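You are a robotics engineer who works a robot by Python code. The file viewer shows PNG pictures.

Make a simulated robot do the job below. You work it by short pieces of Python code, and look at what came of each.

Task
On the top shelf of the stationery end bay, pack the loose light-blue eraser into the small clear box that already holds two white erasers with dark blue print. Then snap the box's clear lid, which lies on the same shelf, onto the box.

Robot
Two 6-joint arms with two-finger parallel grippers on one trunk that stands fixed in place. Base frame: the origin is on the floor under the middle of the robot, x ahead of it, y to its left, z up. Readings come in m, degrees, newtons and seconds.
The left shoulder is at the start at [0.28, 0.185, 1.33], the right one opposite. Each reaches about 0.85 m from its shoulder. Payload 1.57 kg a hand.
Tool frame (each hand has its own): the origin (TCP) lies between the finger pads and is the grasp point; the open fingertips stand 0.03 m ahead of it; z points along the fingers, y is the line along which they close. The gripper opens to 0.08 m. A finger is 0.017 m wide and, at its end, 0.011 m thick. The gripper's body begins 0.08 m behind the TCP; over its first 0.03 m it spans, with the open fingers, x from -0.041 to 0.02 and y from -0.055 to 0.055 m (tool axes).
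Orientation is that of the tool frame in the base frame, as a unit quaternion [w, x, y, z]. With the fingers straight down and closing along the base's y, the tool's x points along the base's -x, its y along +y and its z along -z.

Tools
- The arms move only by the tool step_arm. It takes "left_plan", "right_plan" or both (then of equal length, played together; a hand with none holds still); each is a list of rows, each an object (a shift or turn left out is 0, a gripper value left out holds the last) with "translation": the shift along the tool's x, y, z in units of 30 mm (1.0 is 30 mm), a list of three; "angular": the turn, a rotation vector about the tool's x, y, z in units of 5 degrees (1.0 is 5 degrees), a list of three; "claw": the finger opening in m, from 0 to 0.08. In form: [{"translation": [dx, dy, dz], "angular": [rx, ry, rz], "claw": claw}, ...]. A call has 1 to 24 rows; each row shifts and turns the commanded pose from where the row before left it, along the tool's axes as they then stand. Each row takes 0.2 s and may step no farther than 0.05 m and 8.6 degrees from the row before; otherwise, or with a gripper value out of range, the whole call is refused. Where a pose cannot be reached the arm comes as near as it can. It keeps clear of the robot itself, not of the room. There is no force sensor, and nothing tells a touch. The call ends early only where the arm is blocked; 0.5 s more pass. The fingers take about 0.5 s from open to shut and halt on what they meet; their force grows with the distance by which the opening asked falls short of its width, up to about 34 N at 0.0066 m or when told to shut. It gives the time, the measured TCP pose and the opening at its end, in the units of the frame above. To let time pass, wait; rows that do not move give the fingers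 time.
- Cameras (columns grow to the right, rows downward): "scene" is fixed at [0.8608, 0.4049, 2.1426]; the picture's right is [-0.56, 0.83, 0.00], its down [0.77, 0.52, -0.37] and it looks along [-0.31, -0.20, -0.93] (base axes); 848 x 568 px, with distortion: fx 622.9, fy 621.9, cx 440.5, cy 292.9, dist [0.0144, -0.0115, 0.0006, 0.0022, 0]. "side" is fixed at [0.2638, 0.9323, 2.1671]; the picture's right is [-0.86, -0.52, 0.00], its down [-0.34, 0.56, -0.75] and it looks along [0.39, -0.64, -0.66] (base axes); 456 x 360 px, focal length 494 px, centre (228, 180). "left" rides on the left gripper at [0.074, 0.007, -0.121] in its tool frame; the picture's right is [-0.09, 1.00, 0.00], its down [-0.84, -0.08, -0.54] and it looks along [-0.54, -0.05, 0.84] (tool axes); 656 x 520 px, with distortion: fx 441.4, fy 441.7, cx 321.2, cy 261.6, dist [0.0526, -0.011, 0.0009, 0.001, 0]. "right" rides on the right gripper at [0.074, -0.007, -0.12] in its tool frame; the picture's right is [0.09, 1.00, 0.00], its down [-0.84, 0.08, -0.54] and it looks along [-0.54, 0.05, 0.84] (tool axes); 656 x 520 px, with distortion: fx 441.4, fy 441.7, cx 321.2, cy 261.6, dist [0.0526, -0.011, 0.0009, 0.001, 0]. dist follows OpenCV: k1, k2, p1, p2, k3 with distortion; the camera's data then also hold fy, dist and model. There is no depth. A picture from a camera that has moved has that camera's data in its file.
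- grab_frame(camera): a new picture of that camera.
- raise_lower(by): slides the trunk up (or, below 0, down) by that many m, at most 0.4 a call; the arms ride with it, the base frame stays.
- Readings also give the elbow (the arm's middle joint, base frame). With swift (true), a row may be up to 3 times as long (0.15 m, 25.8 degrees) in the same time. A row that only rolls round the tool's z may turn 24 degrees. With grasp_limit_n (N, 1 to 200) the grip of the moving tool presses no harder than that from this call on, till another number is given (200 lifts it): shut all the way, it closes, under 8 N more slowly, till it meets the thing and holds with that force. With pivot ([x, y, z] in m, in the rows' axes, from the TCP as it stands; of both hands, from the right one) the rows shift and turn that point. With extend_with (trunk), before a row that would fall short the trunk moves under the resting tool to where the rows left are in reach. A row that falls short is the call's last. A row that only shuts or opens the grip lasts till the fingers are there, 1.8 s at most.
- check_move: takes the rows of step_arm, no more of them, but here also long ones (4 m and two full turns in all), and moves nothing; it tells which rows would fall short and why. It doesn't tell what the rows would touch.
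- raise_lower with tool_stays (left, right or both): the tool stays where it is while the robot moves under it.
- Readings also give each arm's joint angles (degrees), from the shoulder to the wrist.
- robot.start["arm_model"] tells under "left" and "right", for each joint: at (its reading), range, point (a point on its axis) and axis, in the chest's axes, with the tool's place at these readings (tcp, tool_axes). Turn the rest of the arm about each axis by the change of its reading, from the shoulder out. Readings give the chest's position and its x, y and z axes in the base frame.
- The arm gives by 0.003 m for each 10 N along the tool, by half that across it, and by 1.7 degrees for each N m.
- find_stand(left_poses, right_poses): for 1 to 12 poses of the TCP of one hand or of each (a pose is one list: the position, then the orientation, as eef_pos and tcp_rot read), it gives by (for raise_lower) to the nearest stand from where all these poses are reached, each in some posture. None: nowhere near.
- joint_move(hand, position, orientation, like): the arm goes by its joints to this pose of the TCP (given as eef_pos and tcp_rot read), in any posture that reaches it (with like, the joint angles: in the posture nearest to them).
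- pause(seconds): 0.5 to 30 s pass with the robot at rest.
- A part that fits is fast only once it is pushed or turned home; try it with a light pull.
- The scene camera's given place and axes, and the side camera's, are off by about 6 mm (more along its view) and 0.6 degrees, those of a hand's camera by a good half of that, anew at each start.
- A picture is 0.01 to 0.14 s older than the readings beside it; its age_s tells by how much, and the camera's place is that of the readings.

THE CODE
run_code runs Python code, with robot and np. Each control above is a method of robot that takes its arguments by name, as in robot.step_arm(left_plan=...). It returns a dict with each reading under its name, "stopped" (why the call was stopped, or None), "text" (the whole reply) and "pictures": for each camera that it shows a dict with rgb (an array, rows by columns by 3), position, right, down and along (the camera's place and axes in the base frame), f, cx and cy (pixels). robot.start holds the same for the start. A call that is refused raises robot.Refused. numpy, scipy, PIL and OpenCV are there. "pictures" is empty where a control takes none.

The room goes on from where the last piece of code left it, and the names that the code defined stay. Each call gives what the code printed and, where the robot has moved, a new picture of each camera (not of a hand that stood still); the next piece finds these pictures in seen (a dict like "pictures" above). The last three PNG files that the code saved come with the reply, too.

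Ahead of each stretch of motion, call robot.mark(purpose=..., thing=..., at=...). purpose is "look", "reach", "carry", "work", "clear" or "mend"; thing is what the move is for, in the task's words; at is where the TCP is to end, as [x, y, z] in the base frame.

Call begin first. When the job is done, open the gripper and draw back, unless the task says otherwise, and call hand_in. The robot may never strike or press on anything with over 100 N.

Request:
begin()

```text
The code runs in /workdir/runs/start0.
time: 0.0
left_eef_pos: [0.4714, 0.3851, 1.5208]
left_tcp_rot: [0.0, 0.0, 1.0, 0.0]
left_gripper_width: 0.0801
left_joint angles: [46.5, -6.7, 0.0, 86.7, 0.0, 100.0, -46.5]
left_elbow: [0.2784, 0.1819, 1.6582]
right_eef_pos: [0.6036, -0.076, 1.4854]
right_tcp_rot: [0.0, 0.0, 1.0, 0.001]
right_gripper_width: 0.08
right_joint angles: [-18.7, 3.2, 0.0, 83.0, 0.0, 93.8, 18.7]
right_elbow: [0.3314, -0.1657, 1.6567]
trunk travel left (down, up): [-0.925, 0.065]
chest position: [0.2798, 0.0011, 1.3293]
chest axes: [[1.0, -0.0002, -0.0001], [0.0002, 1.0, 0.0], [0.0001, 0.0, 1.0]]
at 0 s; pictures: scene, right, left, side
```

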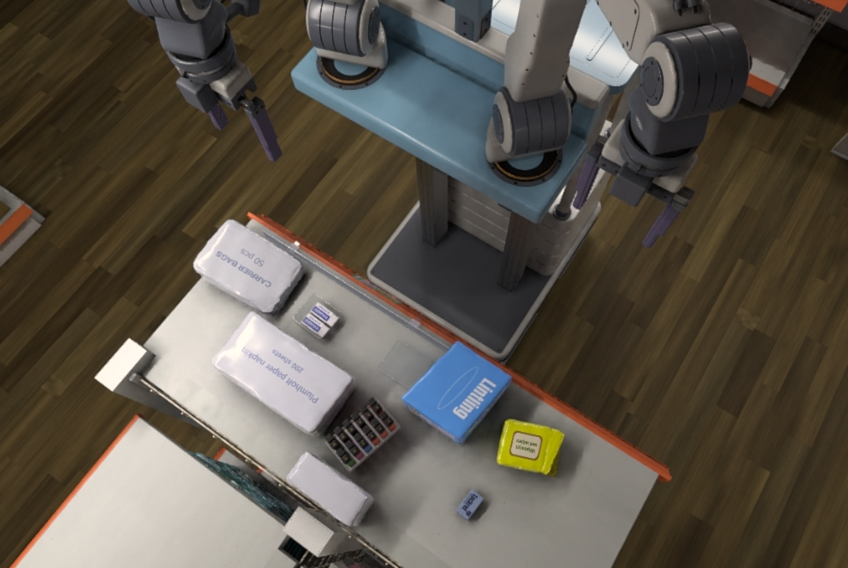

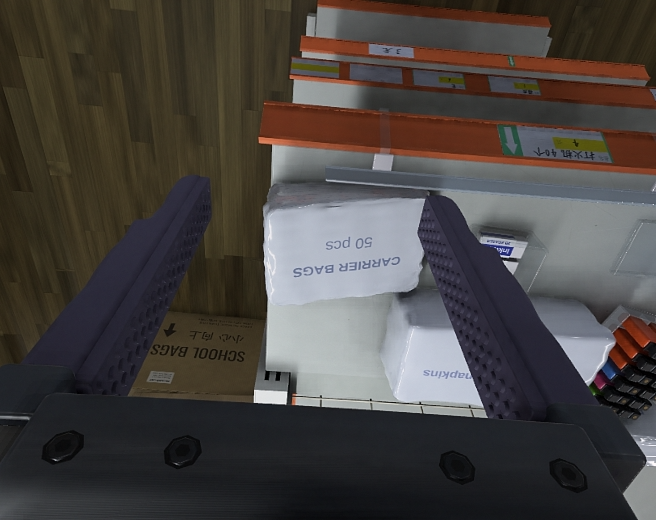

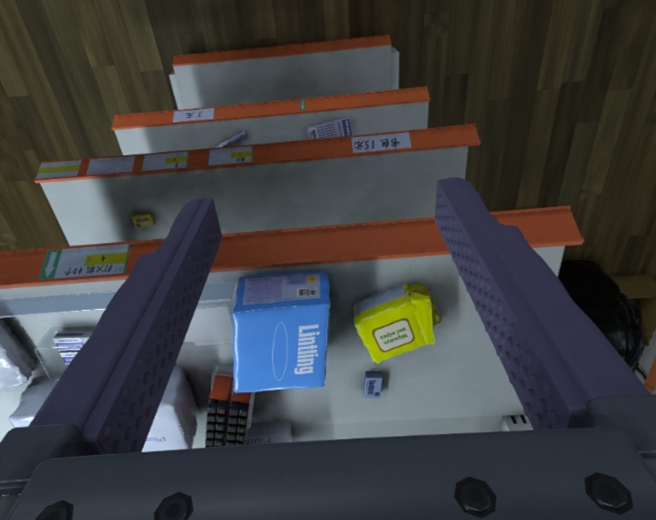

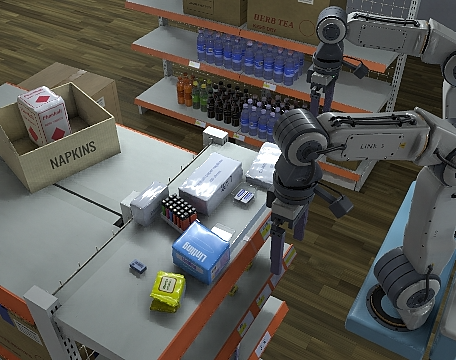

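```python
import numpy as np, cv2
from PIL import Image
print(robot.start.keys())
for k,v in robot.start['pictures'].items():
    print(k,{a:b for a,b in v.items() if a!='rgb'})
print(robot.start['arm_model'])
print(robot.start['text'])
P0=robot.start['pictures']
def crop(img,x0,y0,x1,y1,s,name):
    im=Image.fromarray(img[y0:y1,x0:x1]).resize(((x1-x0)*s,(y1-y0)*s),Image.BICUBIC); im.save(name)
crop(P0['scene']['rgb'],270,260,470,420,6,'a.png')
crop(P0['right']['rgb'],440,160,656,320,5,'b.png')
crop(P0['scene']['rgb'],420,460,520,540,10,'c.png')
```

```text
dict_keys(['stopped', 'text', 'time', 'left_eef_pos', 'left_tcp_rot', 'left_gripper_width', 'left_joint angles', 'left_elbow', 'right_eef_pos', 'right_tcp_rot', 'right_gripper_width', 'right_joint angles', 'right_elbow', 'trunk travel left (down, up)', 'chest position', 'chest axes', 'pictures', 'arm_model'])
scene {'position': array([0.8608, 0.4049, 2.1426]), 'right': array([-0.5563,  0.831 ,  0.    ]), 'down': array([ 0.7728,  0.5174, -0.3675]), 'along': array([-0.3054, -0.2044, -0.93  ]), 'f': 622.9, 'cx': 440.5, 'cy': 292.9, 'fy': 621.9, 'dist': array([ 0.0144, -0.0115,  0.0006,  0.0022,  0.    ]), 'model': 'radial', 'age_s': 0.037}
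right {'position': array([ 0.5303, -0.0811,  1.6059]), 'right': array([-9.190e-02,  9.958e-01, -4.000e-04]), 'down': array([0.8366, 0.0774, 0.5424]), 'along': array([ 0.5401,  0.0495, -0.8402]), 'f': 441.4, 'cx': 321.2, 'cy': 261.6, 'fy': 441.7, 'dist': array([ 0.0526, -0.011 ,  0.0009,  0.001 ,  0.    ]), 'model': 'radial', 'age_s': 0.027}
left {'position': array([0.3979, 0.3932, 1.6424]), 'right': array([0.0926, 0.9957, 0.0023]), 'down': array([ 0.8368, -0.0791,  0.5419]), 'along': array([ 0.5397, -0.0482, -0.8405]), 'f': 441.4, 'cx': 321.2, 'cy': 261.6, 'fy': 441.7, 'dist': array([ 0.0526, -0.011 ,  0.0009,  0.001 ,  0.    ]), 'model': 'radial', 'age_s': 0.042}
side {'position': array([0.2638, 0.9323, 2.1671]), 'right': array([-0.8552, -0.5183,  0.    ]), 'down': array([-0.3414,  0.5632, -0.7525]), 'along': array([ 0.3901, -0.6435, -0.6586]), 'f': 494.5, 'cx': 228.0, 'cy': 180.0, 'age_s': 0.019}
{'left': {'at': [46.46, -6.73, 0.0, 86.69, -0.01, 100.05, -46.47], 'range': [[-112.0, 112.0], [-18.0, 155.0], [0.0, 0.0], [2.0, 147.0], [-164.0, 164.0], [-115.0, 115.0], [-172.0, 172.0]], 'point': [[-0.0001, 0.185, -0.0999], [-0.0001, 0.185, 0.0001], [-0.0081, 0.1766, 0.098], [-0.0024, 0.1826, 0.3306], [0.0566, 0.2446, 0.3818], [0.191, 0.3861, 0.4164], [0.191, 0.3861, 0.3464]], 'axis': [[-0.0001, 0.0, 1.0], [-0.7249, 0.6889, 0.0], [0.0, 0.0, 0.0], [-0.7249, 0.6889, 0.0], [-0.6783, -0.7138, -0.1745], [-0.7249, 0.6889, 0.0001], [0.0, -0.0001, 1.0]], 'slides': [False, False, False, False, False, False, False], 'tcp': [0.191, 0.3861, 0.1914], 'tool_axes': [[-1.0, 0.0002, 0.0], [0.0002, 1.0, 0.0001], [0.0, 0.0001, -1.0]]}, 'right': {'at': [-18.67, 3.19, 0.0, 83.03, 0.0, 93.78, 18.69], 'range': [[-112.0, 112.0], [-18.0, 155.0], [0.0, 0.0], [2.0, 147.0], [-164.0, 164.0], [-115.0, 115.0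], [-172.0, 172.0]], 'point': [[-0.0001, -0.185, -0.0999], [-0.0001, -0.185, 0.0001], [0.0051, -0.1833, 0.0985], [0.0508, -0.1678, 0.3262], [0.1367, -0.1388, 0.3678], [0.324, -0.0755, 0.3809], [0.324, -0.0755, 0.3109]], 'axis': [[0.0001, 0.0, -1.0], [-0.3201, 0.9474, 0.0], [0.0, 0.0, 0.0], [-0.3201, 0.9474, 0.0], [0.9453, 0.3194, 0.066], [-0.3201, 0.9474, 0.0], [0.0001, 0.0, -1.0]], 'slides': [False, False, False, False, False, False, False], 'tcp': [0.3241, -0.0755, 0.1559], 'tool_axes': [[-1.0, 0.0004, -0.0001], [0.0004, 1.0, 0.0], [0.0001, 0.0, -1.0]]}}
time: 0.0
left_eef_pos: [0.4714, 0.3851, 1.5208]
left_tcp_rot: [0.0, 0.0, 1.0, 0.0]
left_gripper_width: 0.0801
left_joint angles: [46.5, -6.7, 0.0, 86.7, 0.0, 100.0, -46.5]
left_elbow: [0.2784, 0.1819, 1.6582]
right_eef_pos: [0.6036, -0.076, 1.4854]
right_tcp_rot: [0.0, 0.0, 1.0, 0.001]
right_gripper_width: 0.08
right_joint angles: [-18.7, 3.2, 0.0, 83.0, 0.0, 93.8, 18.7]
right_elbow: [0.3314, -0.1657, 1.6567]
trunk travel left (down, up): [-0.925, 0.065]
chest position: [0.2798, 0.0011, 1.3293]
chest axes: [[1.0, -0.0002, -0.0001], [0.0002, 1.0, 0.0], [0.0001, 0.0, 1.0]]
at 0 s; pictures: a.png, b.png, c.png
```

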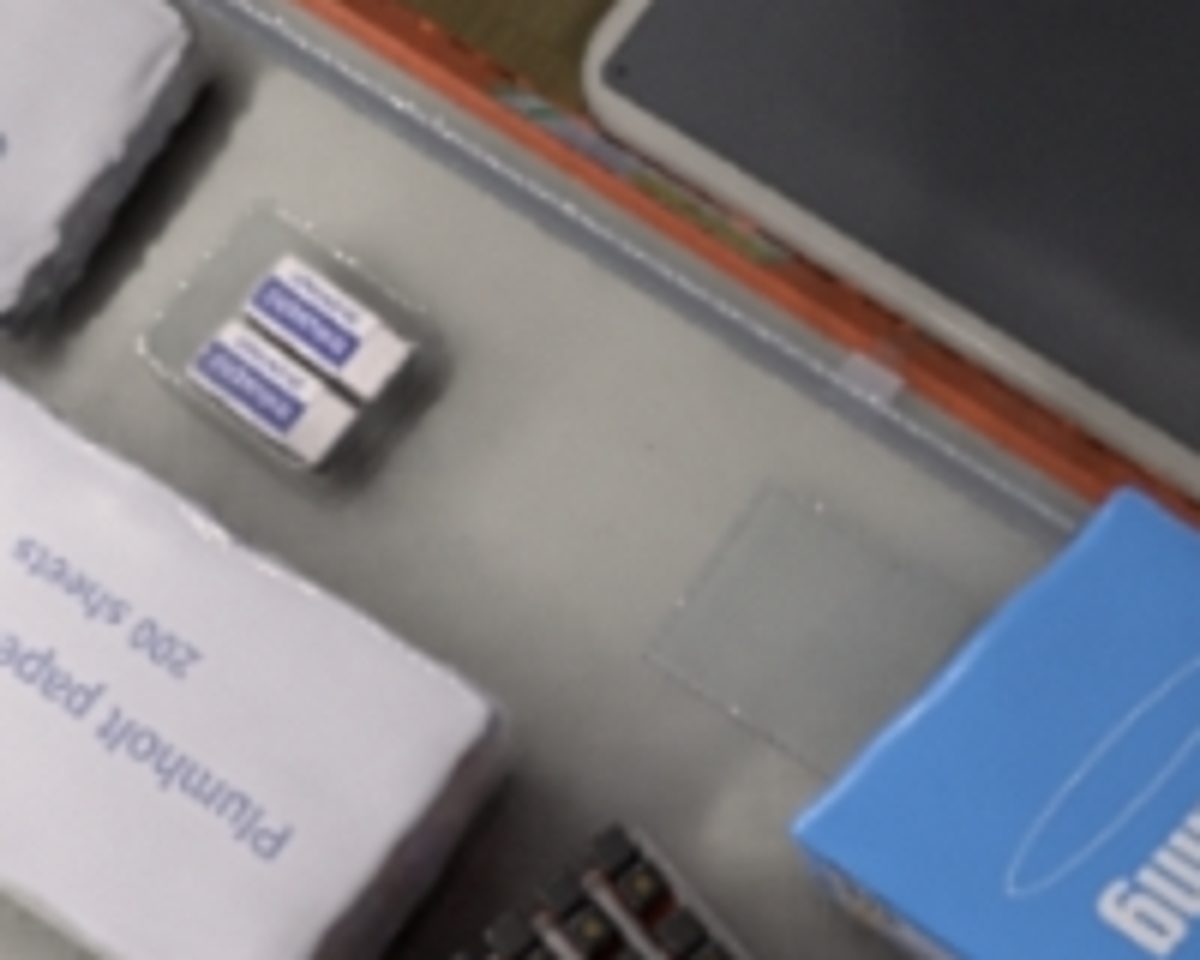

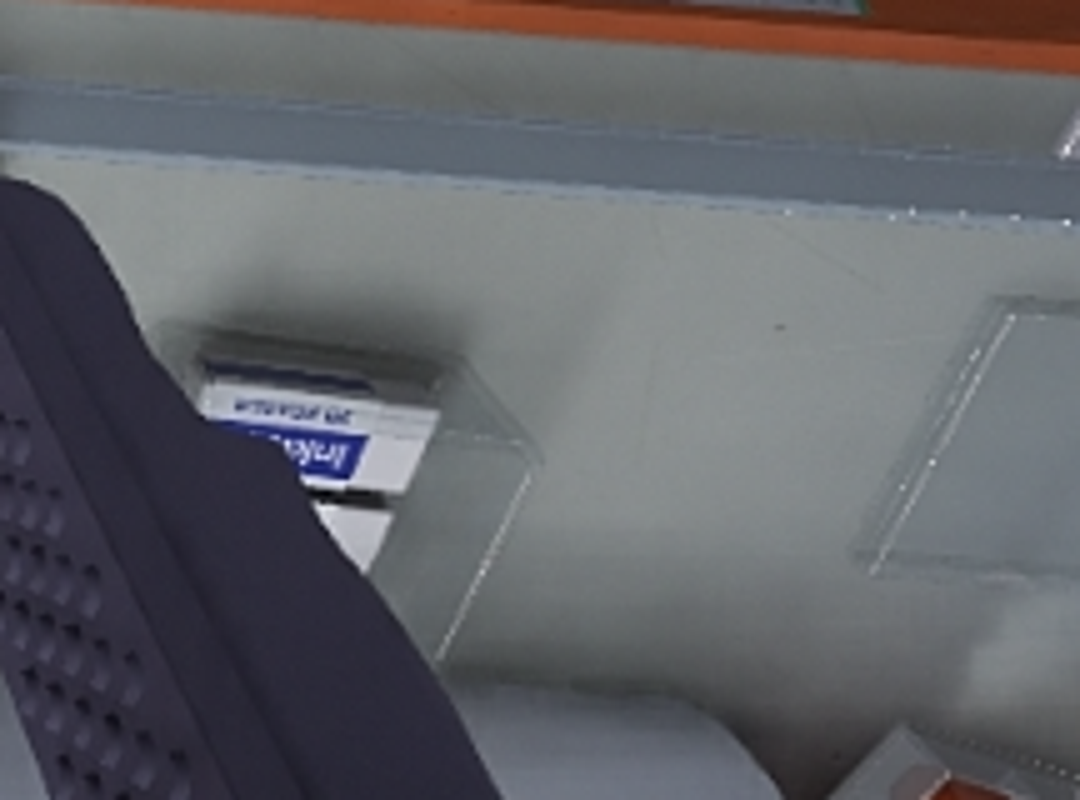

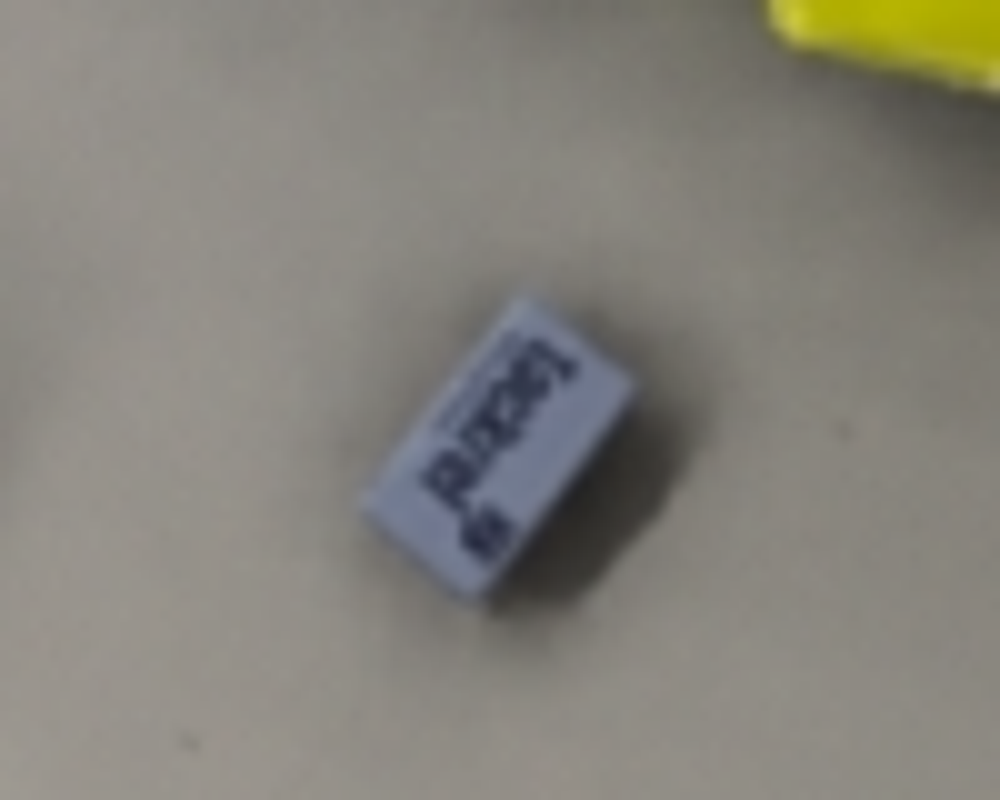

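```python
from scipy.spatial.transform import Rotation as Rot
from scipy.optimize import least_squares
def KD(p):
    K=np.array([[p['f'],0,p['cx']],[0,p.get('fy',p['f']),p['cy']],[0,0,1.]])
    return K,np.array(p.get('dist',np.zeros(5)),float)
def Rc(p):
    M=np.stack([p['right'],p['down'],p['along']],1).astype(float)
    u,s,vt=np.linalg.svd(M); return u@vt
def ray(p,uv):
    K,D=KD(p)
    n=cv2.undistortPoints(np.array([[uv]],float),K,D)[0,0]
    d=Rc(p)@np.array([n[0],n[1],1.]); return np.array(p['position'],float),d/np.linalg.norm(d)
def proj(p,X):
    K,D=KD(p); X=np.atleast_2d(np.array(X,float))
    c=(X-np.array(p['position']))@Rc(p)
    return cv2.projectPoints(c.reshape(-1,1,3),np.zeros(3),np.zeros(3),K,D)[0].reshape(-1,2)
def onz(p,uv,z):
    o,d=ray(p,uv); return o+d*(z-o[2])/d[2]
def tri(*obs):
    A=np.zeros((3,3));b=np.zeros(3);rs=[]
    for p,uv in obs:
        o,d=ray(p,uv);M=np.eye(3)-np.outer(d,d);A+=M;b+=M@o;rs.append((o,d))
    X=np.linalg.solve(A,b)
    return X,[float(np.linalg.norm(np.cross(X-o,d))) for o,d in rs]
np.set_printoptions(precision=4,suppress=True)
crop(P0['left']['rgb'],330,340,430,420,10,'a.png')
crop(P0['side']['rgb'],110,150,290,320,6,'b.png')
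crop(P0['left']['rgb'],0,270,160,400,7,'c.png')
```

```text
at 0 s; pictures: a.png, b.png, c.png
```

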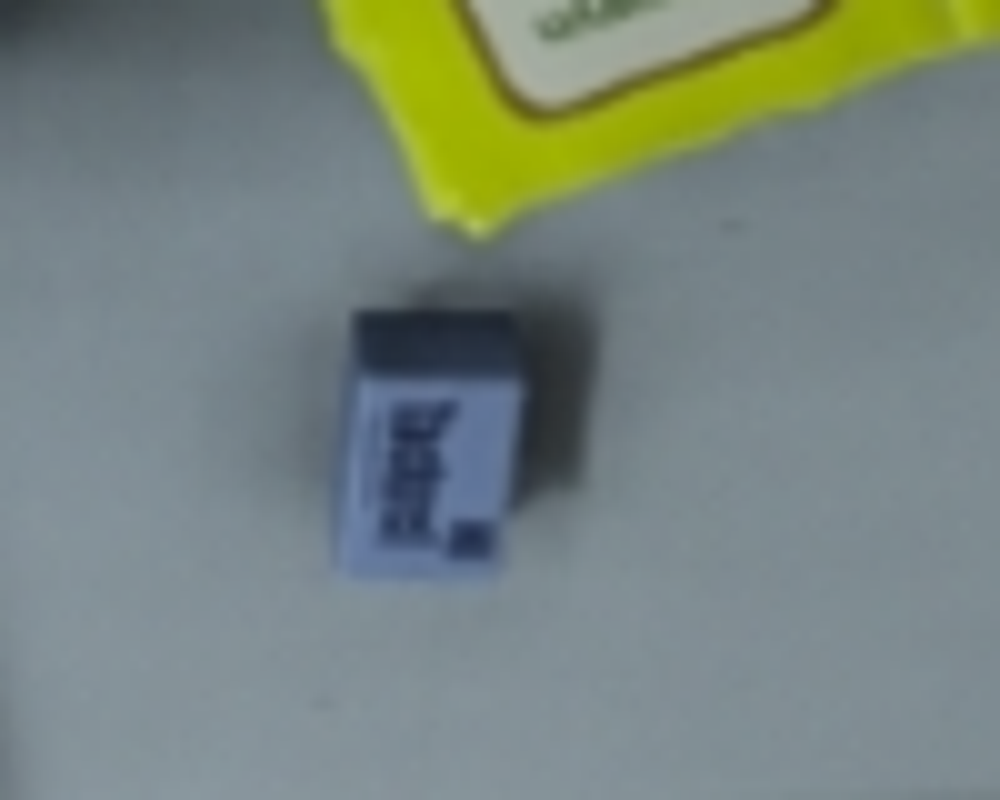

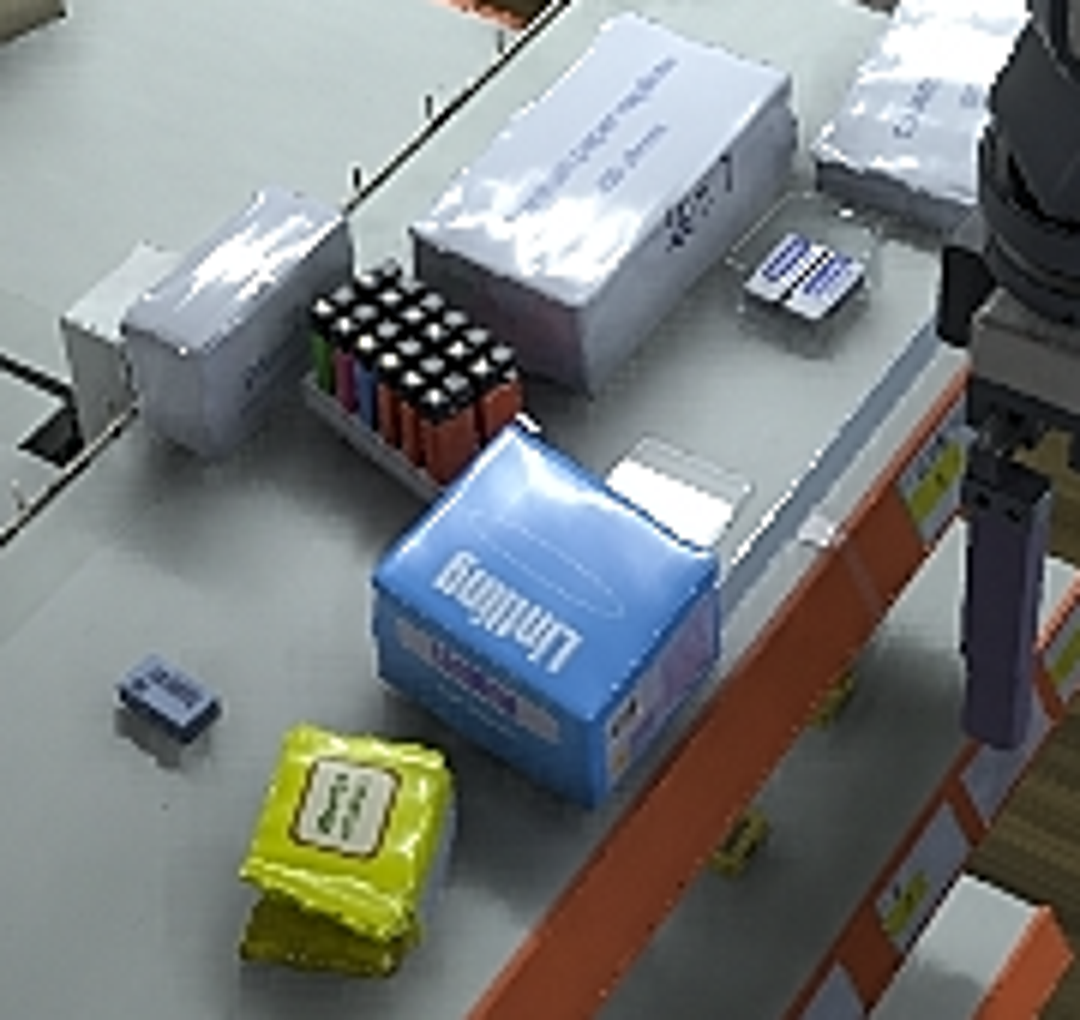

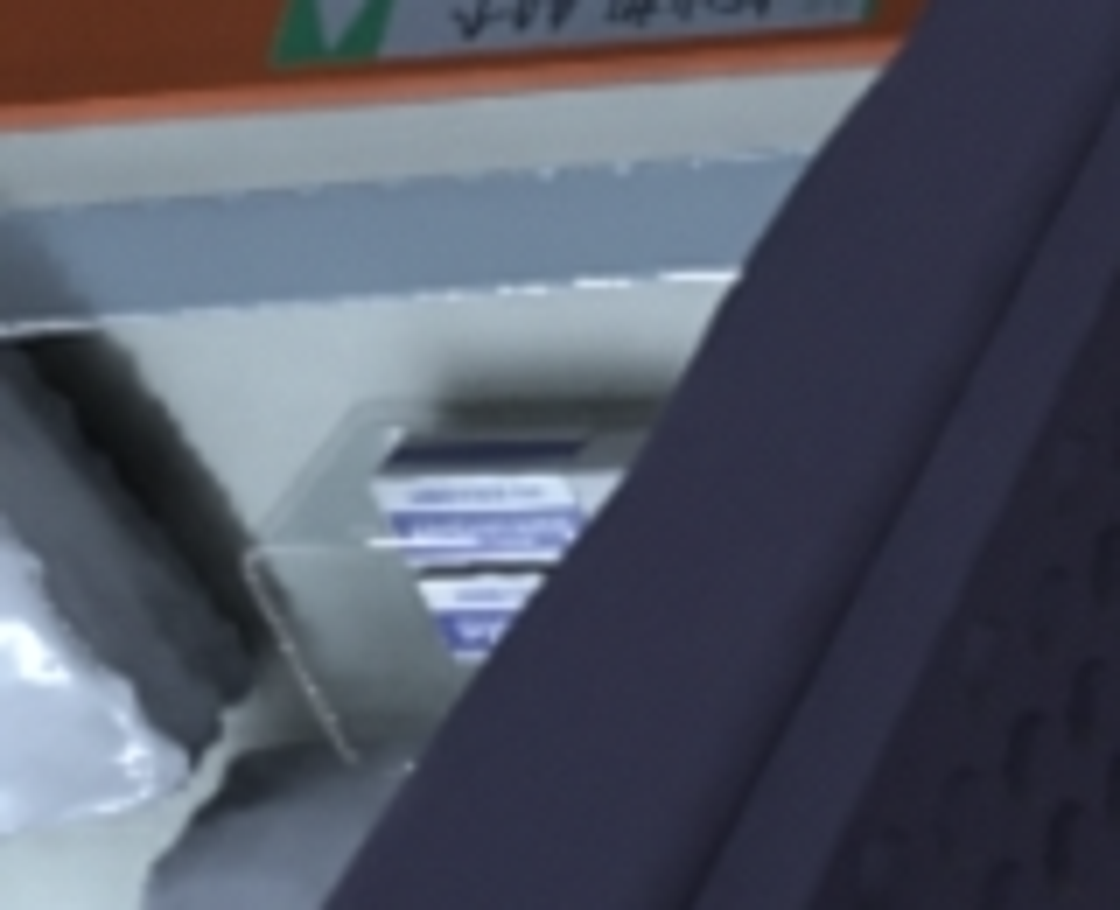

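```python
def U(x0,y0,s): return lambda X,Y:(x0+X/s-0.5,y0+Y/s-0.5)
sc=U(420,460,10); lf=U(330,340,10); sd=U(110,150,6)
S,L,R,D=P0['scene'],P0['left'],P0['right'],P0['side']
E=[]
for a,b,c in zip([(527,290),(640,385),(472,603),(360,510)],[(360,378),(525,378),(500,580),(338,578)],[(220,700),(183,728),(118,688),(155,655)]):
    print(tri((S,sc(*a)),(L,lf(*b))), tri((S,sc(*a)),(L,lf(*b)),(D,sd(*c))))
    E.append(tri((S,sc(*a)),(L,lf(*b)))[0])
E=np.array(E);print(E.mean(0),np.linalg.norm(E-np.roll(E,1,0),axis=1))
# shelf specks
print('speck',tri((S,sc(190,742)),(L,lf(322,703))),tri((S,sc(843,430)),(L,lf(732,224))))
s2=U(270,260,6); r2=U(440,160,5); l2=U(0,270,7)
print('speck',tri((S,s2(648,447)),(R,r2(780,327))))
print('white er near +y',tri((S,s2(415,347)),(R,r2(440,410))))
print('white er near -y',tri((S,s2(288,255)),(R,r2(210,382)),(L,l2(370,478))))
print('rim near -y',tri((S,s2(265,203)),(L,l2(248,555))))
print('rim far -y',tri((S,s2(138,345)),(L,l2(355,762))))
print('rim near +y',tri((S,s2(428,310)),(R,r2(535,447))))
print('lid near -y',tri((S,s2(770,482)),(R,r2(1012,315))))
print('lid far -y',tri((S,s2(645,655)),(R,r2(873,575))))
```

```text
(array([0.7864, 0.4068, 1.2884]), [0.001892933663703568, 0.0018929336637033805]) (array([0.7905, 0.41  , 1.2822]), [0.006872343088710464, 0.0021233542790129677, 0.00731434417292102])
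(array([0.7881, 0.4254, 1.2884]), [0.001968844053346955, 0.0019688440533468313]) (array([0.7925, 0.4288, 1.283 ]), [0.007023504851172726, 0.0013700003061310206, 0.007348824939778205])
(array([0.8226, 0.4218, 1.2876]), [0.0020152651087958066, 0.0020152651087959046]) (array([0.8272, 0.4253, 1.2816]), [0.007135196300782977, 0.0019882457430874354, 0.007483760958608733])
(array([0.8213, 0.4032, 1.2871]), [0.001568616397707264, 0.0015686163977072453]) (array([0.8254, 0.4062, 1.2818]), [0.0062761133109028285, 0.00186132445605687, 0.006862949412913435])
[0.8046 0.4143 1.2879] [0.0351 0.0187 0.0348 0.0187]
speck (array([0.8567, 0.4005, 1.2763]), [0.0016483273119005915, 0.0016483273119005924]) (array([0.777 , 0.4507, 1.2776]), [0.001853628270898391, 0.0018536282708982578])
speck (array([0.684 , 0.1692, 1.2693]), [0.005358835559580152, 0.0053588355595800795])
white er near +y (array([0.6975, 0.1105, 1.2836]), [0.005221782734782366, 0.005221782734782269])
white er near -y (array([0.6973, 0.0727, 1.2819]), [0.005828001694915589, 0.005090087625353703, 0.004241065089193799])
rim near -y (array([0.6902, 0.0723, 1.3067]), [0.0029929720780642465, 0.002992972078064079])
rim far -y (array([0.7349, 0.0685, 1.3048]), [0.002536675314346393, 0.002536675314346569])
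rim near +y (array([0.692 , 0.1148, 1.3044]), [0.004716424333876558, 0.004716424333876721])
lid near -y (array([0.676 , 0.2008, 1.275 ]), [0.00524792681067804, 0.005247926810677927])
lid far -y (array([0.7276, 0.2009, 1.2761]), [0.005117433091580358, 0.005117433091580389])
at 0 s; pictures: none, as the robot has not moved
```

```python
def q2R(q): return Rot.from_quat([q[1],q[2],q[3],q[0]]).as_matrix()
def R2q(M):
    q=Rot.from_matrix(M).as_quat(); return [q[3],q[0],q[1],q[2]]
R0=q2R([0,0,1,0])
def Ryaw(deg,pitch=0): return Rot.from_euler('z',deg,degrees=True).as_matrix()@Rot.from_euler('y',pitch,degrees=True).as_matrix()@R0
print('tissue top corners',tri((S,(402.5,398)),(L,(234,392))),tri((S,(458,341)),(L,(233,313))),tri((S,(512,379)),(L,(330,304))))
print('napkin top near +y',tri((S,s2(500,705)),(D,sd(580,303))))
print('napkin top near -y',tri((S,(252,311)),(D,sd(790,75))), tri((S,(252,311)),(R,(398,296))))
print('wipes',tri((S,(499,461)),(L,(377,363))))
for pose in ([0.805,0.414,1.305]+R2q(Ryaw(0)),[0.805,0.414,1.38]+R2q(Ryaw(0)),[0.713,0.092,1.33]+R2q(Ryaw(0)),[0.713,0.092,1.33]+R2q(Ryaw(90)),[0.713,0.092,1.33]+R2q(Ryaw(-90)),[0.70,0.226,1.30]+R2q(Ryaw(90)),[0.70,0.226,1.30]+R2q(Ryaw(-90))):
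    r=robot.find_stand(left_poses=[[float(x) for x in pose]]); print(np.array(pose),r['text'])
```

```text
tissue top corners (array([0.7462, 0.2699, 1.3327]), [0.0019776840286521566, 0.001977684028652169]) (array([0.6415, 0.2892, 1.3358]), [0.0030739713556421277, 0.003073971355642295]) (array([0.6437, 0.3764, 1.3307]), [0.0026236152470915305, 0.0026236152470914985])
napkin top near +y (array([0.7632, 0.2015, 1.3314]), [0.005935886718622692, 0.005935886718622921])
napkin top near -y (array([0.7652, 0.0287, 1.3309]), [0.004929988570238617, 0.0049299885702384465]) (array([0.7582, 0.0078, 1.2966]), [0.0005590229037261227, 0.0005590229037259846])
wipes (array([0.7404, 0.4179, 1.3121]), [0.0025473613675960492, 0.0025473613675960826])
[0.805 0.414 1.305 0.    0.    1.    0.   ] by: None
[0.805 0.414 1.38  0.    0.    1.    0.   ] by: None
[0.713 0.092 1.33  0.    0.    1.    0.   ] by: 0.0
[ 0.713   0.092   1.33    0.     -0.7071  0.7071  0.    ] by: 0.0
[0.713  0.092  1.33   0.     0.7071 0.7071 0.    ] by: 0.0
[ 0.7     0.226   1.3     0.     -0.7071  0.7071  0.    ] by: 0.0
[0.7    0.226  1.3    0.     0.7071 0.7071 0.    ] by: 0.0
at 0 s; pictures: scene, side
```

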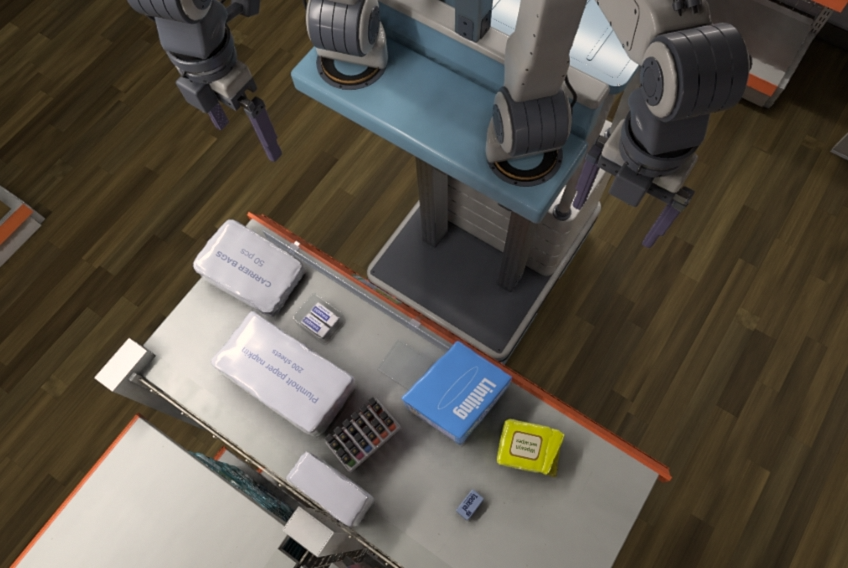

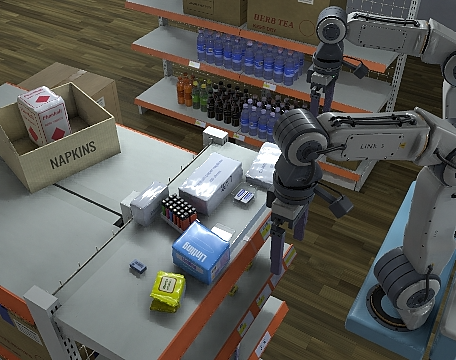

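```python
AM=robot.start['arm_model']
def fk(hand,q,chest=(0.2798,0.0011,1.3293)):
    m=AM[hand]; T=np.eye(4)
    for i in range(7):
        ax=np.array(m['axis'][i]); 
        if np.linalg.norm(ax)<0.5: continue
        Rm=Rot.from_rotvec(ax/np.linalg.norm(ax)*np.radians(q[i]-m['at'][i])).as_matrix(); p=np.array(m['point'][i])
        Ti=np.eye(4);Ti[:3,:3]=Rm;Ti[:3,3]=p-Rm@p; T=T@Ti
    T0=np.eye(4);T0[:3,:3]=np.array(m['tool_axes']).T;T0[:3,3]=m['tcp']
    T=T@T0; T[:3,3]+=chest; return T
def ik(hand,p,Rm,q0=None,chest=(0.2798,0.0011,1.3293)):
    m=AM[hand]; idx=[0,1,3,4,5,6]; q0=np.array(q0 if q0 is not None else m['at'],float)
    lo=[m['range'][i][0] for i in idx];hi=[m['range'][i][1] for i in idx]
    def f(x):
        q=np.zeros(7);q[idx]=x;T=fk(hand,q,chest)
        return np.r_[(T[:3,3]-p)*1000,Rot.from_matrix(T[:3,:3]@Rm.T).as_rotvec()*200]
    s=least_squares(f,q0[idx],bounds=(lo,hi));q=np.zeros(7);q[idx]=s.x
    return q.round(1),round(float(np.linalg.norm(s.fun)),2)
for pit in (0,-5,-10,-15,-20,-25):
    for z in (1.305,1.38):
        print(pit,z,ik('left',np.array([0.805,0.414,z]),Ryaw(0,pit)))
for yaw in (0,90,-90):
    print(yaw,ik('left',np.array([0.713,0.092,1.33]),Ryaw(yaw)),ik('left',np.array([0.70,0.226,1.30]),Ryaw(yaw)))
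print(ik('left',np.array([0.713,0.092,1.33]),Ryaw(0,-15)))
```

```text
0 1.305 (array([ 23.5,  51.8,   0. ,  40.2,  -0. ,  88. , -23.5]), 0.0)
0 1.38 (array([ 23.5,  57.9,   0. ,  13.1,  -0. , 107.4, -23.5]), 7.99)
-5 1.305 (array([ 24.3,  46. ,   0. ,  51.5,   2.1,  78. , -24.6]), 0.0)
-5 1.38 (array([ 24.3,  50.6,   0. ,  27.8,   2.1,  97.1, -23.9]), 0.0)
-10 1.305 (array([ 25.1,  41.6,   0. ,  60.3,   4.5,  69.1, -26.4]), 0.0)
-10 1.38 (array([ 25.1,  42.6,   0. ,  43.7,   4.2,  84.7, -25.2]), 0.0)
-15 1.305 (array([ 26. ,  37.8,   0. ,  67.9,   7.5,  60.9, -28.9]), 0.0)
-15 1.38 (array([ 26. ,  37.3,   0. ,  54.1,   6.7,  75.1, -27. ]), 0.0)
-20 1.305 (array([ 26.9,  34.7,   0. ,  74.6,  11.2,  53.2, -32.3]), 0.0)
-20 1.38 (array([ 26.9,  33.2,   0. ,  62.5,   9.7,  66.6, -29.4]), 0.0)
-25 1.305 (array([ 27.9,  32.1,   0. ,  80.7,  16. ,  45.9, -36.9]), 0.0)
-25 1.38 (array([ 27.9,  29.7,   0. ,  69.9,  13.4,  58.8, -32.7]), 0.0)
0 (array([-12.2,  22.2,   0. ,  87.5,  -0. ,  70.2,  12.2]), 0.0) (array([ 5.4, 20.1,  0. , 96.9, -0. , 63. , -5.4]), 0.0)
90 (array([-12.2,  22.2,   0. ,  87.5,  -0. ,  70.2, 102.2]), 0.0) (array([ 5.4, 20.1,  0. , 96.9, -0. , 63. , 84.6]), 0.0)
-90 (array([-12.2,  22.2,   0. ,  87.5,  -0. ,  70.2, -77.8]), 0.0) (array([  5.4,  20.2,   0. ,  96.9,  -0. ,  63. , -95.4]), 0.0)
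(array([-14.1,  13. ,   0. , 102.6,  -4.7,  49.9,  16.7]), 0.0)
at 0 s; pictures: none, as the robot has not moved
```

```python
from scipy.interpolate import CubicSpline, PchipInterpolator
from scipy.spatial.transform import Slerp
ST={'last':robot.start}
HIST=[]
def pose(hand='left'):
    r=ST['last']; return np.array(r[hand+'_eef_pos'],float),q2R(r[hand+'_tcp_rot'])
def rows_from(p0,Rm0,ps,Rs,claws=None):
    rows=[];p,Rm=p0,Rm0
    for i,(pn,Rn) in enumerate(zip(ps,Rs)):
        row={'translation':[float(v) for v in Rm.T@(pn-p)/0.03],'angular':[float(v) for v in np.degrees(Rot.from_matrix(Rm.T@Rn).as_rotvec())/5]}
        if claws is not None and claws[i] is not None: row['claw']=float(claws[i])
        rows.append(row);p,Rm=pn,Rn
    return rows
def path(wps,Rend=None,n=8,claw=None,hand='left',start=None,rotspan=(0,1),ease=0.6):
    p0,Rm0=start if start is not None else pose(hand)
    pts=np.array([p0]+[np.array(w,float) for w in wps])
    d=np.r_[0,np.cumsum(np.linalg.norm(np.diff(pts,axis=0),axis=1)+1e-9)]
    f=PchipInterpolator(d/d[-1],pts)
    uu=np.linspace(0,1,400);c=f(uu);s=np.r_[0,np.cumsum(np.linalg.norm(np.diff(c,axis=0),axis=1)+1e-12)];s/=s[-1]
    t=np.arange(1,n+1)/n; e=(1-ease)*t+ease*(3*t**2-2*t**3)
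    ps=f(np.interp(e,s,uu))
    Rend=Rm0 if Rend is None else Rend
    sl=Slerp([0,1],Rot.from_matrix([Rm0,Rend]))
    tr=np.clip((t-rotspan[0])/(rotspan[1]-rotspan[0]),0,1); er=0.7*tr+0.3*(3*tr**2-2*tr**3)
    Rs=sl(np.clip(er,0,1)).as_matrix()
    cl=None
    if claw is not None:
        w0=min(ST['last'][hand+'_gripper_width'],0.08)
        cl=[None]*n
        k=max(1,min(n,int(abs(claw-w0)/0.008)))
        for i in range(k): cl[i]=w0+(claw-w0)*(i+1)/k
    return rows_from(p0,Rm0,ps,Rs,cl)
def go(rows,hand='left',**kw):
    r=robot.step_arm(**{hand+'_plan':rows},**kw); ST['last']=r
    p,Rm=pose(hand)
    print('t',r['time'],'stopped',r['stopped'],'p',p,'ypr',Rot.from_matrix(Rm@R0.T).as_euler('ZYX',degrees=True).round(2),'w',r[hand+'_gripper_width'],'chest',r['chest position'],r[hand+'_joint angles'])
    return r
def snap(cam='left',name=None):
    r=robot.grab_frame(camera=cam); p=r['pictures'][cam]
    p['tcp']=pose('left'); HIST.append((cam,p)); return p
rows=path([[0.60,0.40,1.49],[0.765,0.412,1.40]],Ryaw(0,-10),n=9,claw=0.05)
print(max(np.linalg.norm(r['translation'])*0.03 for r in rows))
print(robot.check_move(left_plan=rows)['text'])
rows2=path([[0.60,0.40,1.49],[0.765,0.412,1.40],[0.80,0.414,1.305]],Ryaw(0,-10),n=14,claw=0.05)
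print(robot.check_move(left_plan=rows2)['text'])
```

```text
0.046428685602928975
every row is in reach
every row is in reach
at 0 s; pictures: scene, side
```

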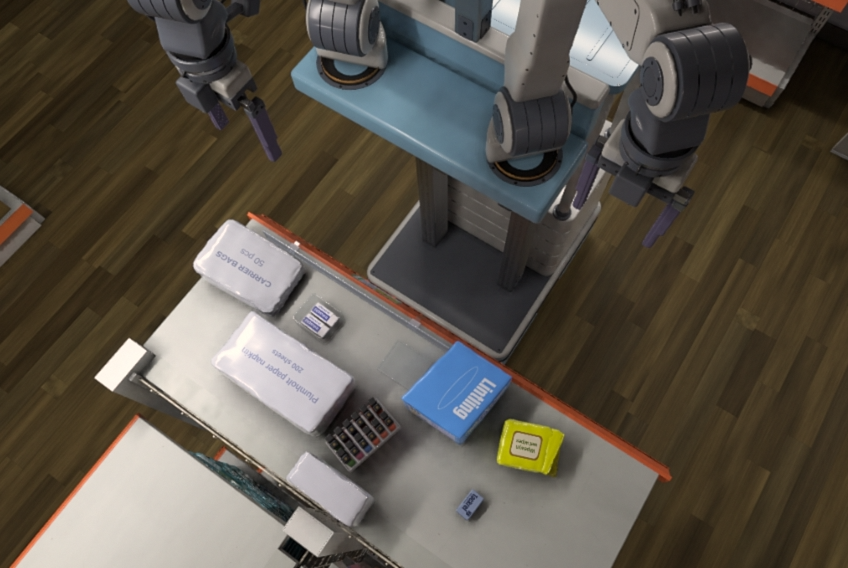

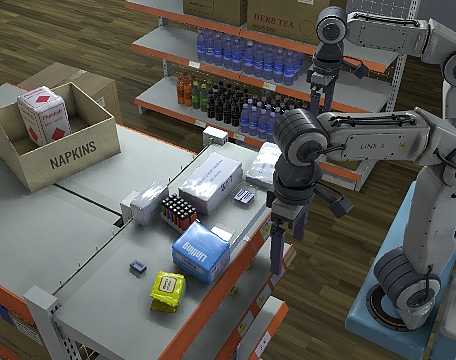

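```python
def avg(cam,n=6):
    ims=[]
    for i in range(n):
        p=robot.grab_frame(camera=cam)['pictures'][cam]; ims.append(p['rgb'].astype(np.float32))
    p=dict(p); p['rgb']=np.mean(ims,0); p['tcp']=pose('left'); return p
def cropx(img,x0,y0,x1,y1,s,name,lo=None,hi=None,ov=None,p=None):
    a=np.array(img[y0:y1,x0:x1],np.float32)
    a=cv2.resize(a,None,fx=s,fy=s,interpolation=cv2.INTER_CUBIC)
    if lo is not None: a=(a-lo)/(hi-lo)*255
    a=np.ascontiguousarray(np.clip(a,0,255).astype(np.uint8))
    if ov:
        for pts,col in ov:
            uv=proj(p,pts); uv=(uv-[x0,y0]+0.5)*s
            cv2.polylines(a,[np.round(uv*16).astype(np.int32)],True,col,1,cv2.LINE_AA,4)
    Image.fromarray(a).save(name)
S0=avg('scene');R0p=avg('right');L0=avg('left');D0=avg('side')
cropx(S0['rgb'],285,285,355,350,15,'a.png',70,200)
cropx(R0p['rgb'],465,215,560,305,11,'b.png',60,170)
cropx(R0p['rgb'],590,205,656,290,12,'c.png',80,160)
```

```text
at 0 s; pictures: a.png, b.png, c.png
```

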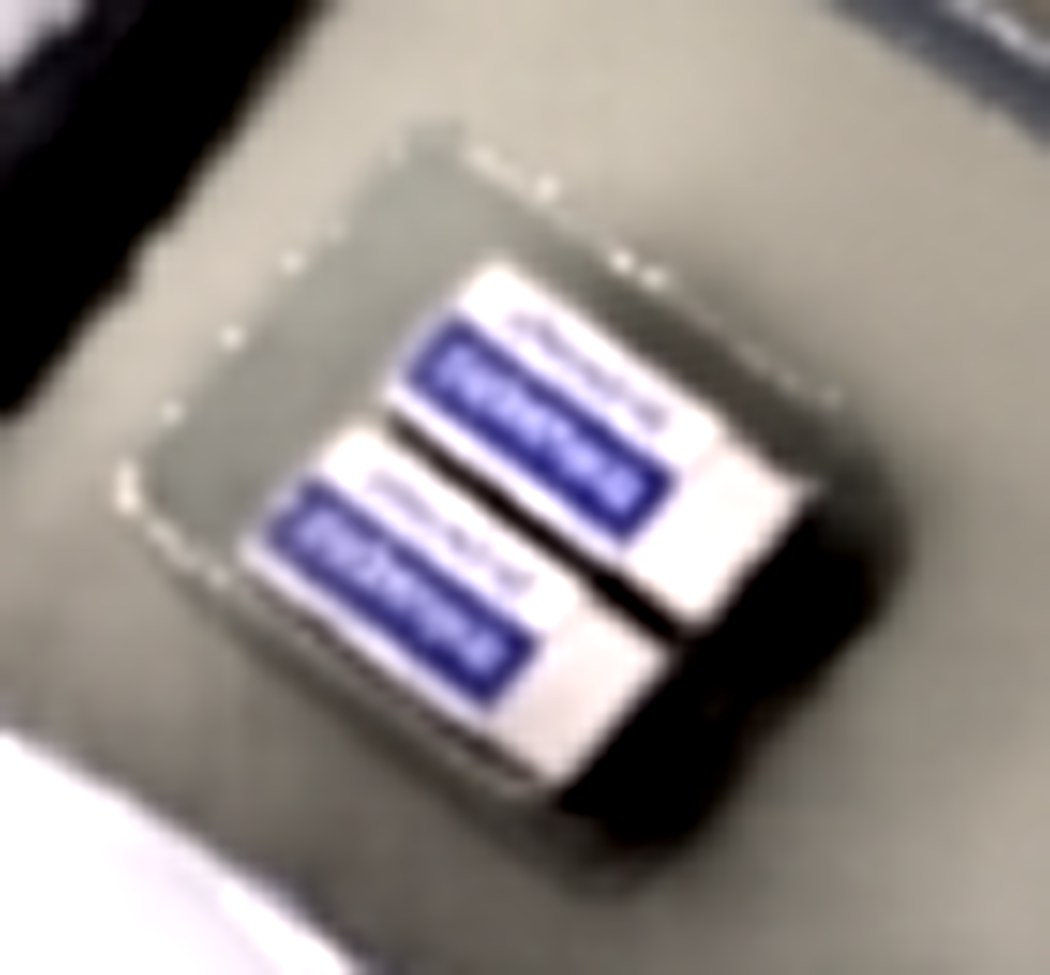

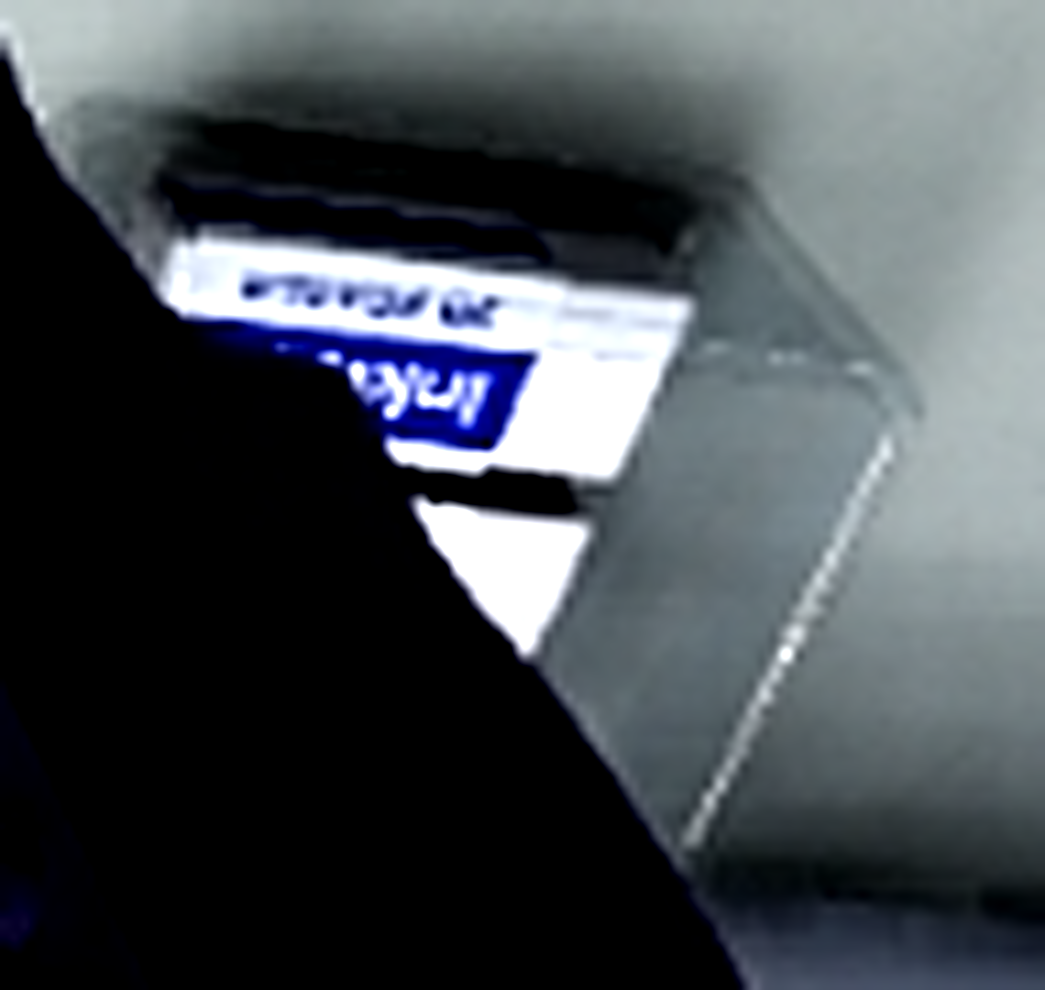

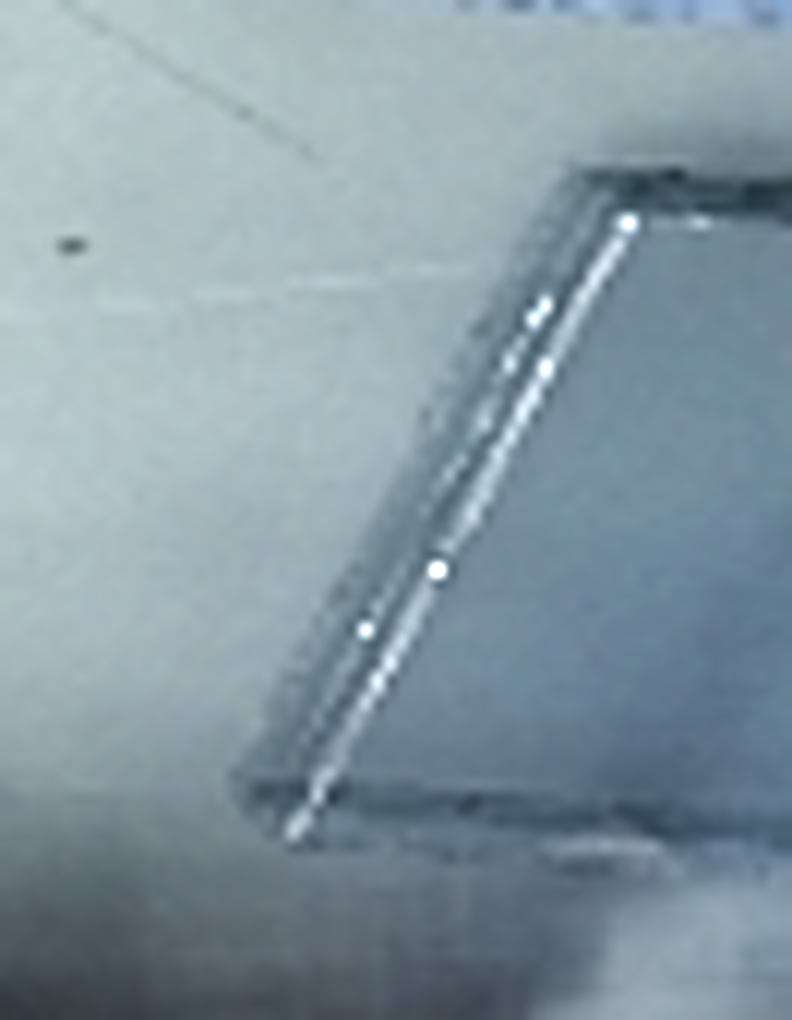

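```python
a=U(285,285,15); b=U(465,215,11); c=U(590,205,12)
for z in (1.272,):
    print('box bottom',onz(R0p,b(80,100),z),onz(R0p,b(750,178),z))
    for zz in (1.30,1.305,1.31): print(zz,'rim',onz(R0p,b(930,385),zz),onz(R0p,b(690,860),zz))
    print('lid bottom',onz(R0p,c(572,163),z),onz(R0p,c(228,785),z))
    for zz in (1.276,1.278,1.28): print(zz,'lid top',onz(R0p,c(632,218),zz),onz(R0p,c(288,843),zz))
print('rim scene',[onz(S0,a(*u),1.307) for u in [(432,108),(880,420),(100,492),(545,815)]])
print('white scene',[onz(S0,a(*u),1.284) for u in [(495,258),(820,485),(238,545),(555,788)]])
robot.mark(purpose='reach',thing='light-blue eraser',at=[0.80,0.414,1.305])
r=go(rows)
L1=avg('left',4)
```

```text
box bottom [0.695  0.0621 1.272 ] [0.6971 0.1148 1.272 ]
1.3 rim [0.6986 0.1171 1.3   ] [0.7421 0.1148 1.3   ]
1.305 rim [0.6959 0.1139 1.305 ] [0.7386 0.1116 1.305 ]
1.31 rim [0.6931 0.1106 1.31  ] [0.7352 0.1084 1.31  ]
lid bottom [0.6781 0.1946 1.272 ] [0.73   0.1944 1.272 ]
1.276 lid top [0.68   0.1972 1.276 ] [0.7321 0.1976 1.276 ]
1.278 lid top [0.6791 0.1955 1.278 ] [0.7309 0.1959 1.278 ]
1.28 lid top [0.6782 0.1939 1.28  ] [0.7297 0.1942 1.28  ]
rim scene [array([0.6871, 0.0675, 1.307 ]), array([0.6886, 0.1227, 1.307 ]), array([0.7355, 0.0656, 1.307 ]), array([0.7374, 0.1203, 1.307 ])]
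white scene [array([0.6914, 0.0732, 1.284 ]), array([0.6925, 0.1141, 1.284 ]), array([0.7289, 0.0708, 1.284 ]), array([0.7313, 0.1116, 1.284 ])]
t 2.5 stopped None p [0.7633 0.4128 1.3988] ypr [ 0.   -9.87  0.  ] w 0.0503 chest [0.2797, 0.0011, 1.3293] [27.0, 32.8, 0.0, 57.6, 4.5, 80.8, -27.4]
at 2 s; pictures: scene, left, side
```

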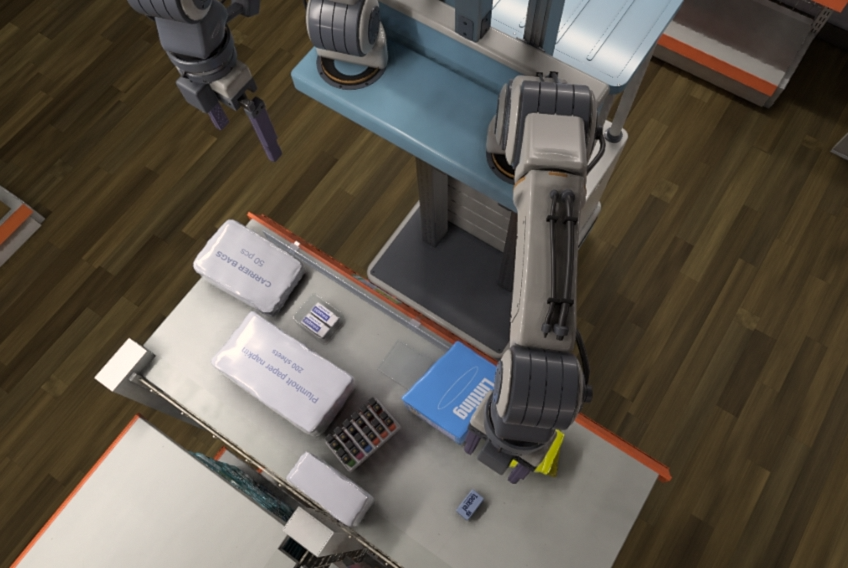

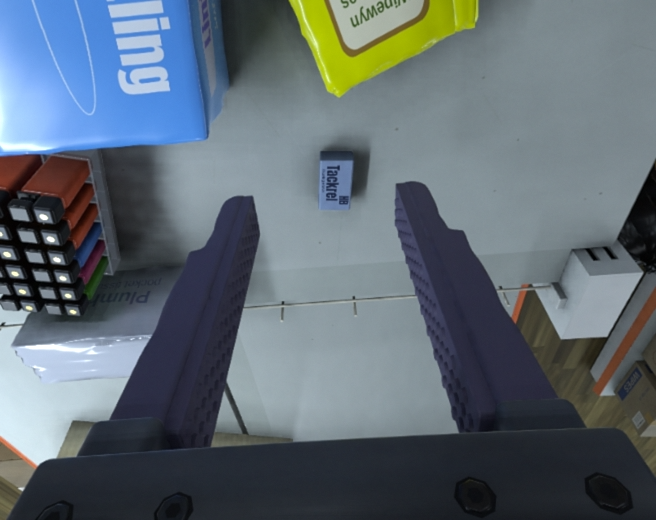

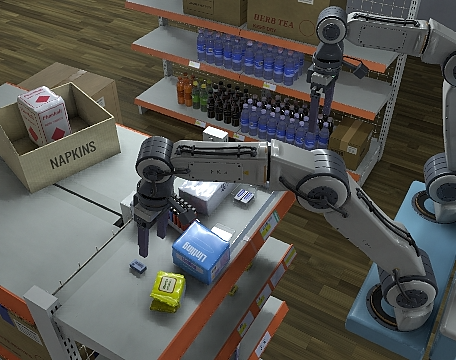

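```python
cropx(L1['rgb'],300,115,410,255,8,'a.png',40,200)
cropx(L1['rgb'],180,170,480,290,5,'b.png',10,160)
cropx(L0['rgb'],330,340,430,420,10,'c.png',40,180)
print({k:v for k,v in L1.items() if k!='rgb'})
```

```text
{'position': array([0.6702, 0.4192, 1.5044]), 'right': array([0.0915, 0.9957, 0.016 ]), 'down': array([ 0.7312, -0.0781,  0.6777]), 'along': array([ 0.676 , -0.0503, -0.7352]), 'f': 441.4, 'cx': 321.2, 'cy': 261.6, 'fy': 441.7, 'dist': array([ 0.0526, -0.011 ,  0.0009,  0.001 ,  0.    ]), 'model': 'radial', 'age_s': 0.02, 'tcp': (array([0.7633, 0.4128, 1.3988]), array([[-0.9852,  0.    ,  0.1714],
       [ 0.    ,  1.    ,  0.    ],
       [-0.1714,  0.    , -0.9852]]))}
at 2 s; pictures: a.png, b.png, c.png
```

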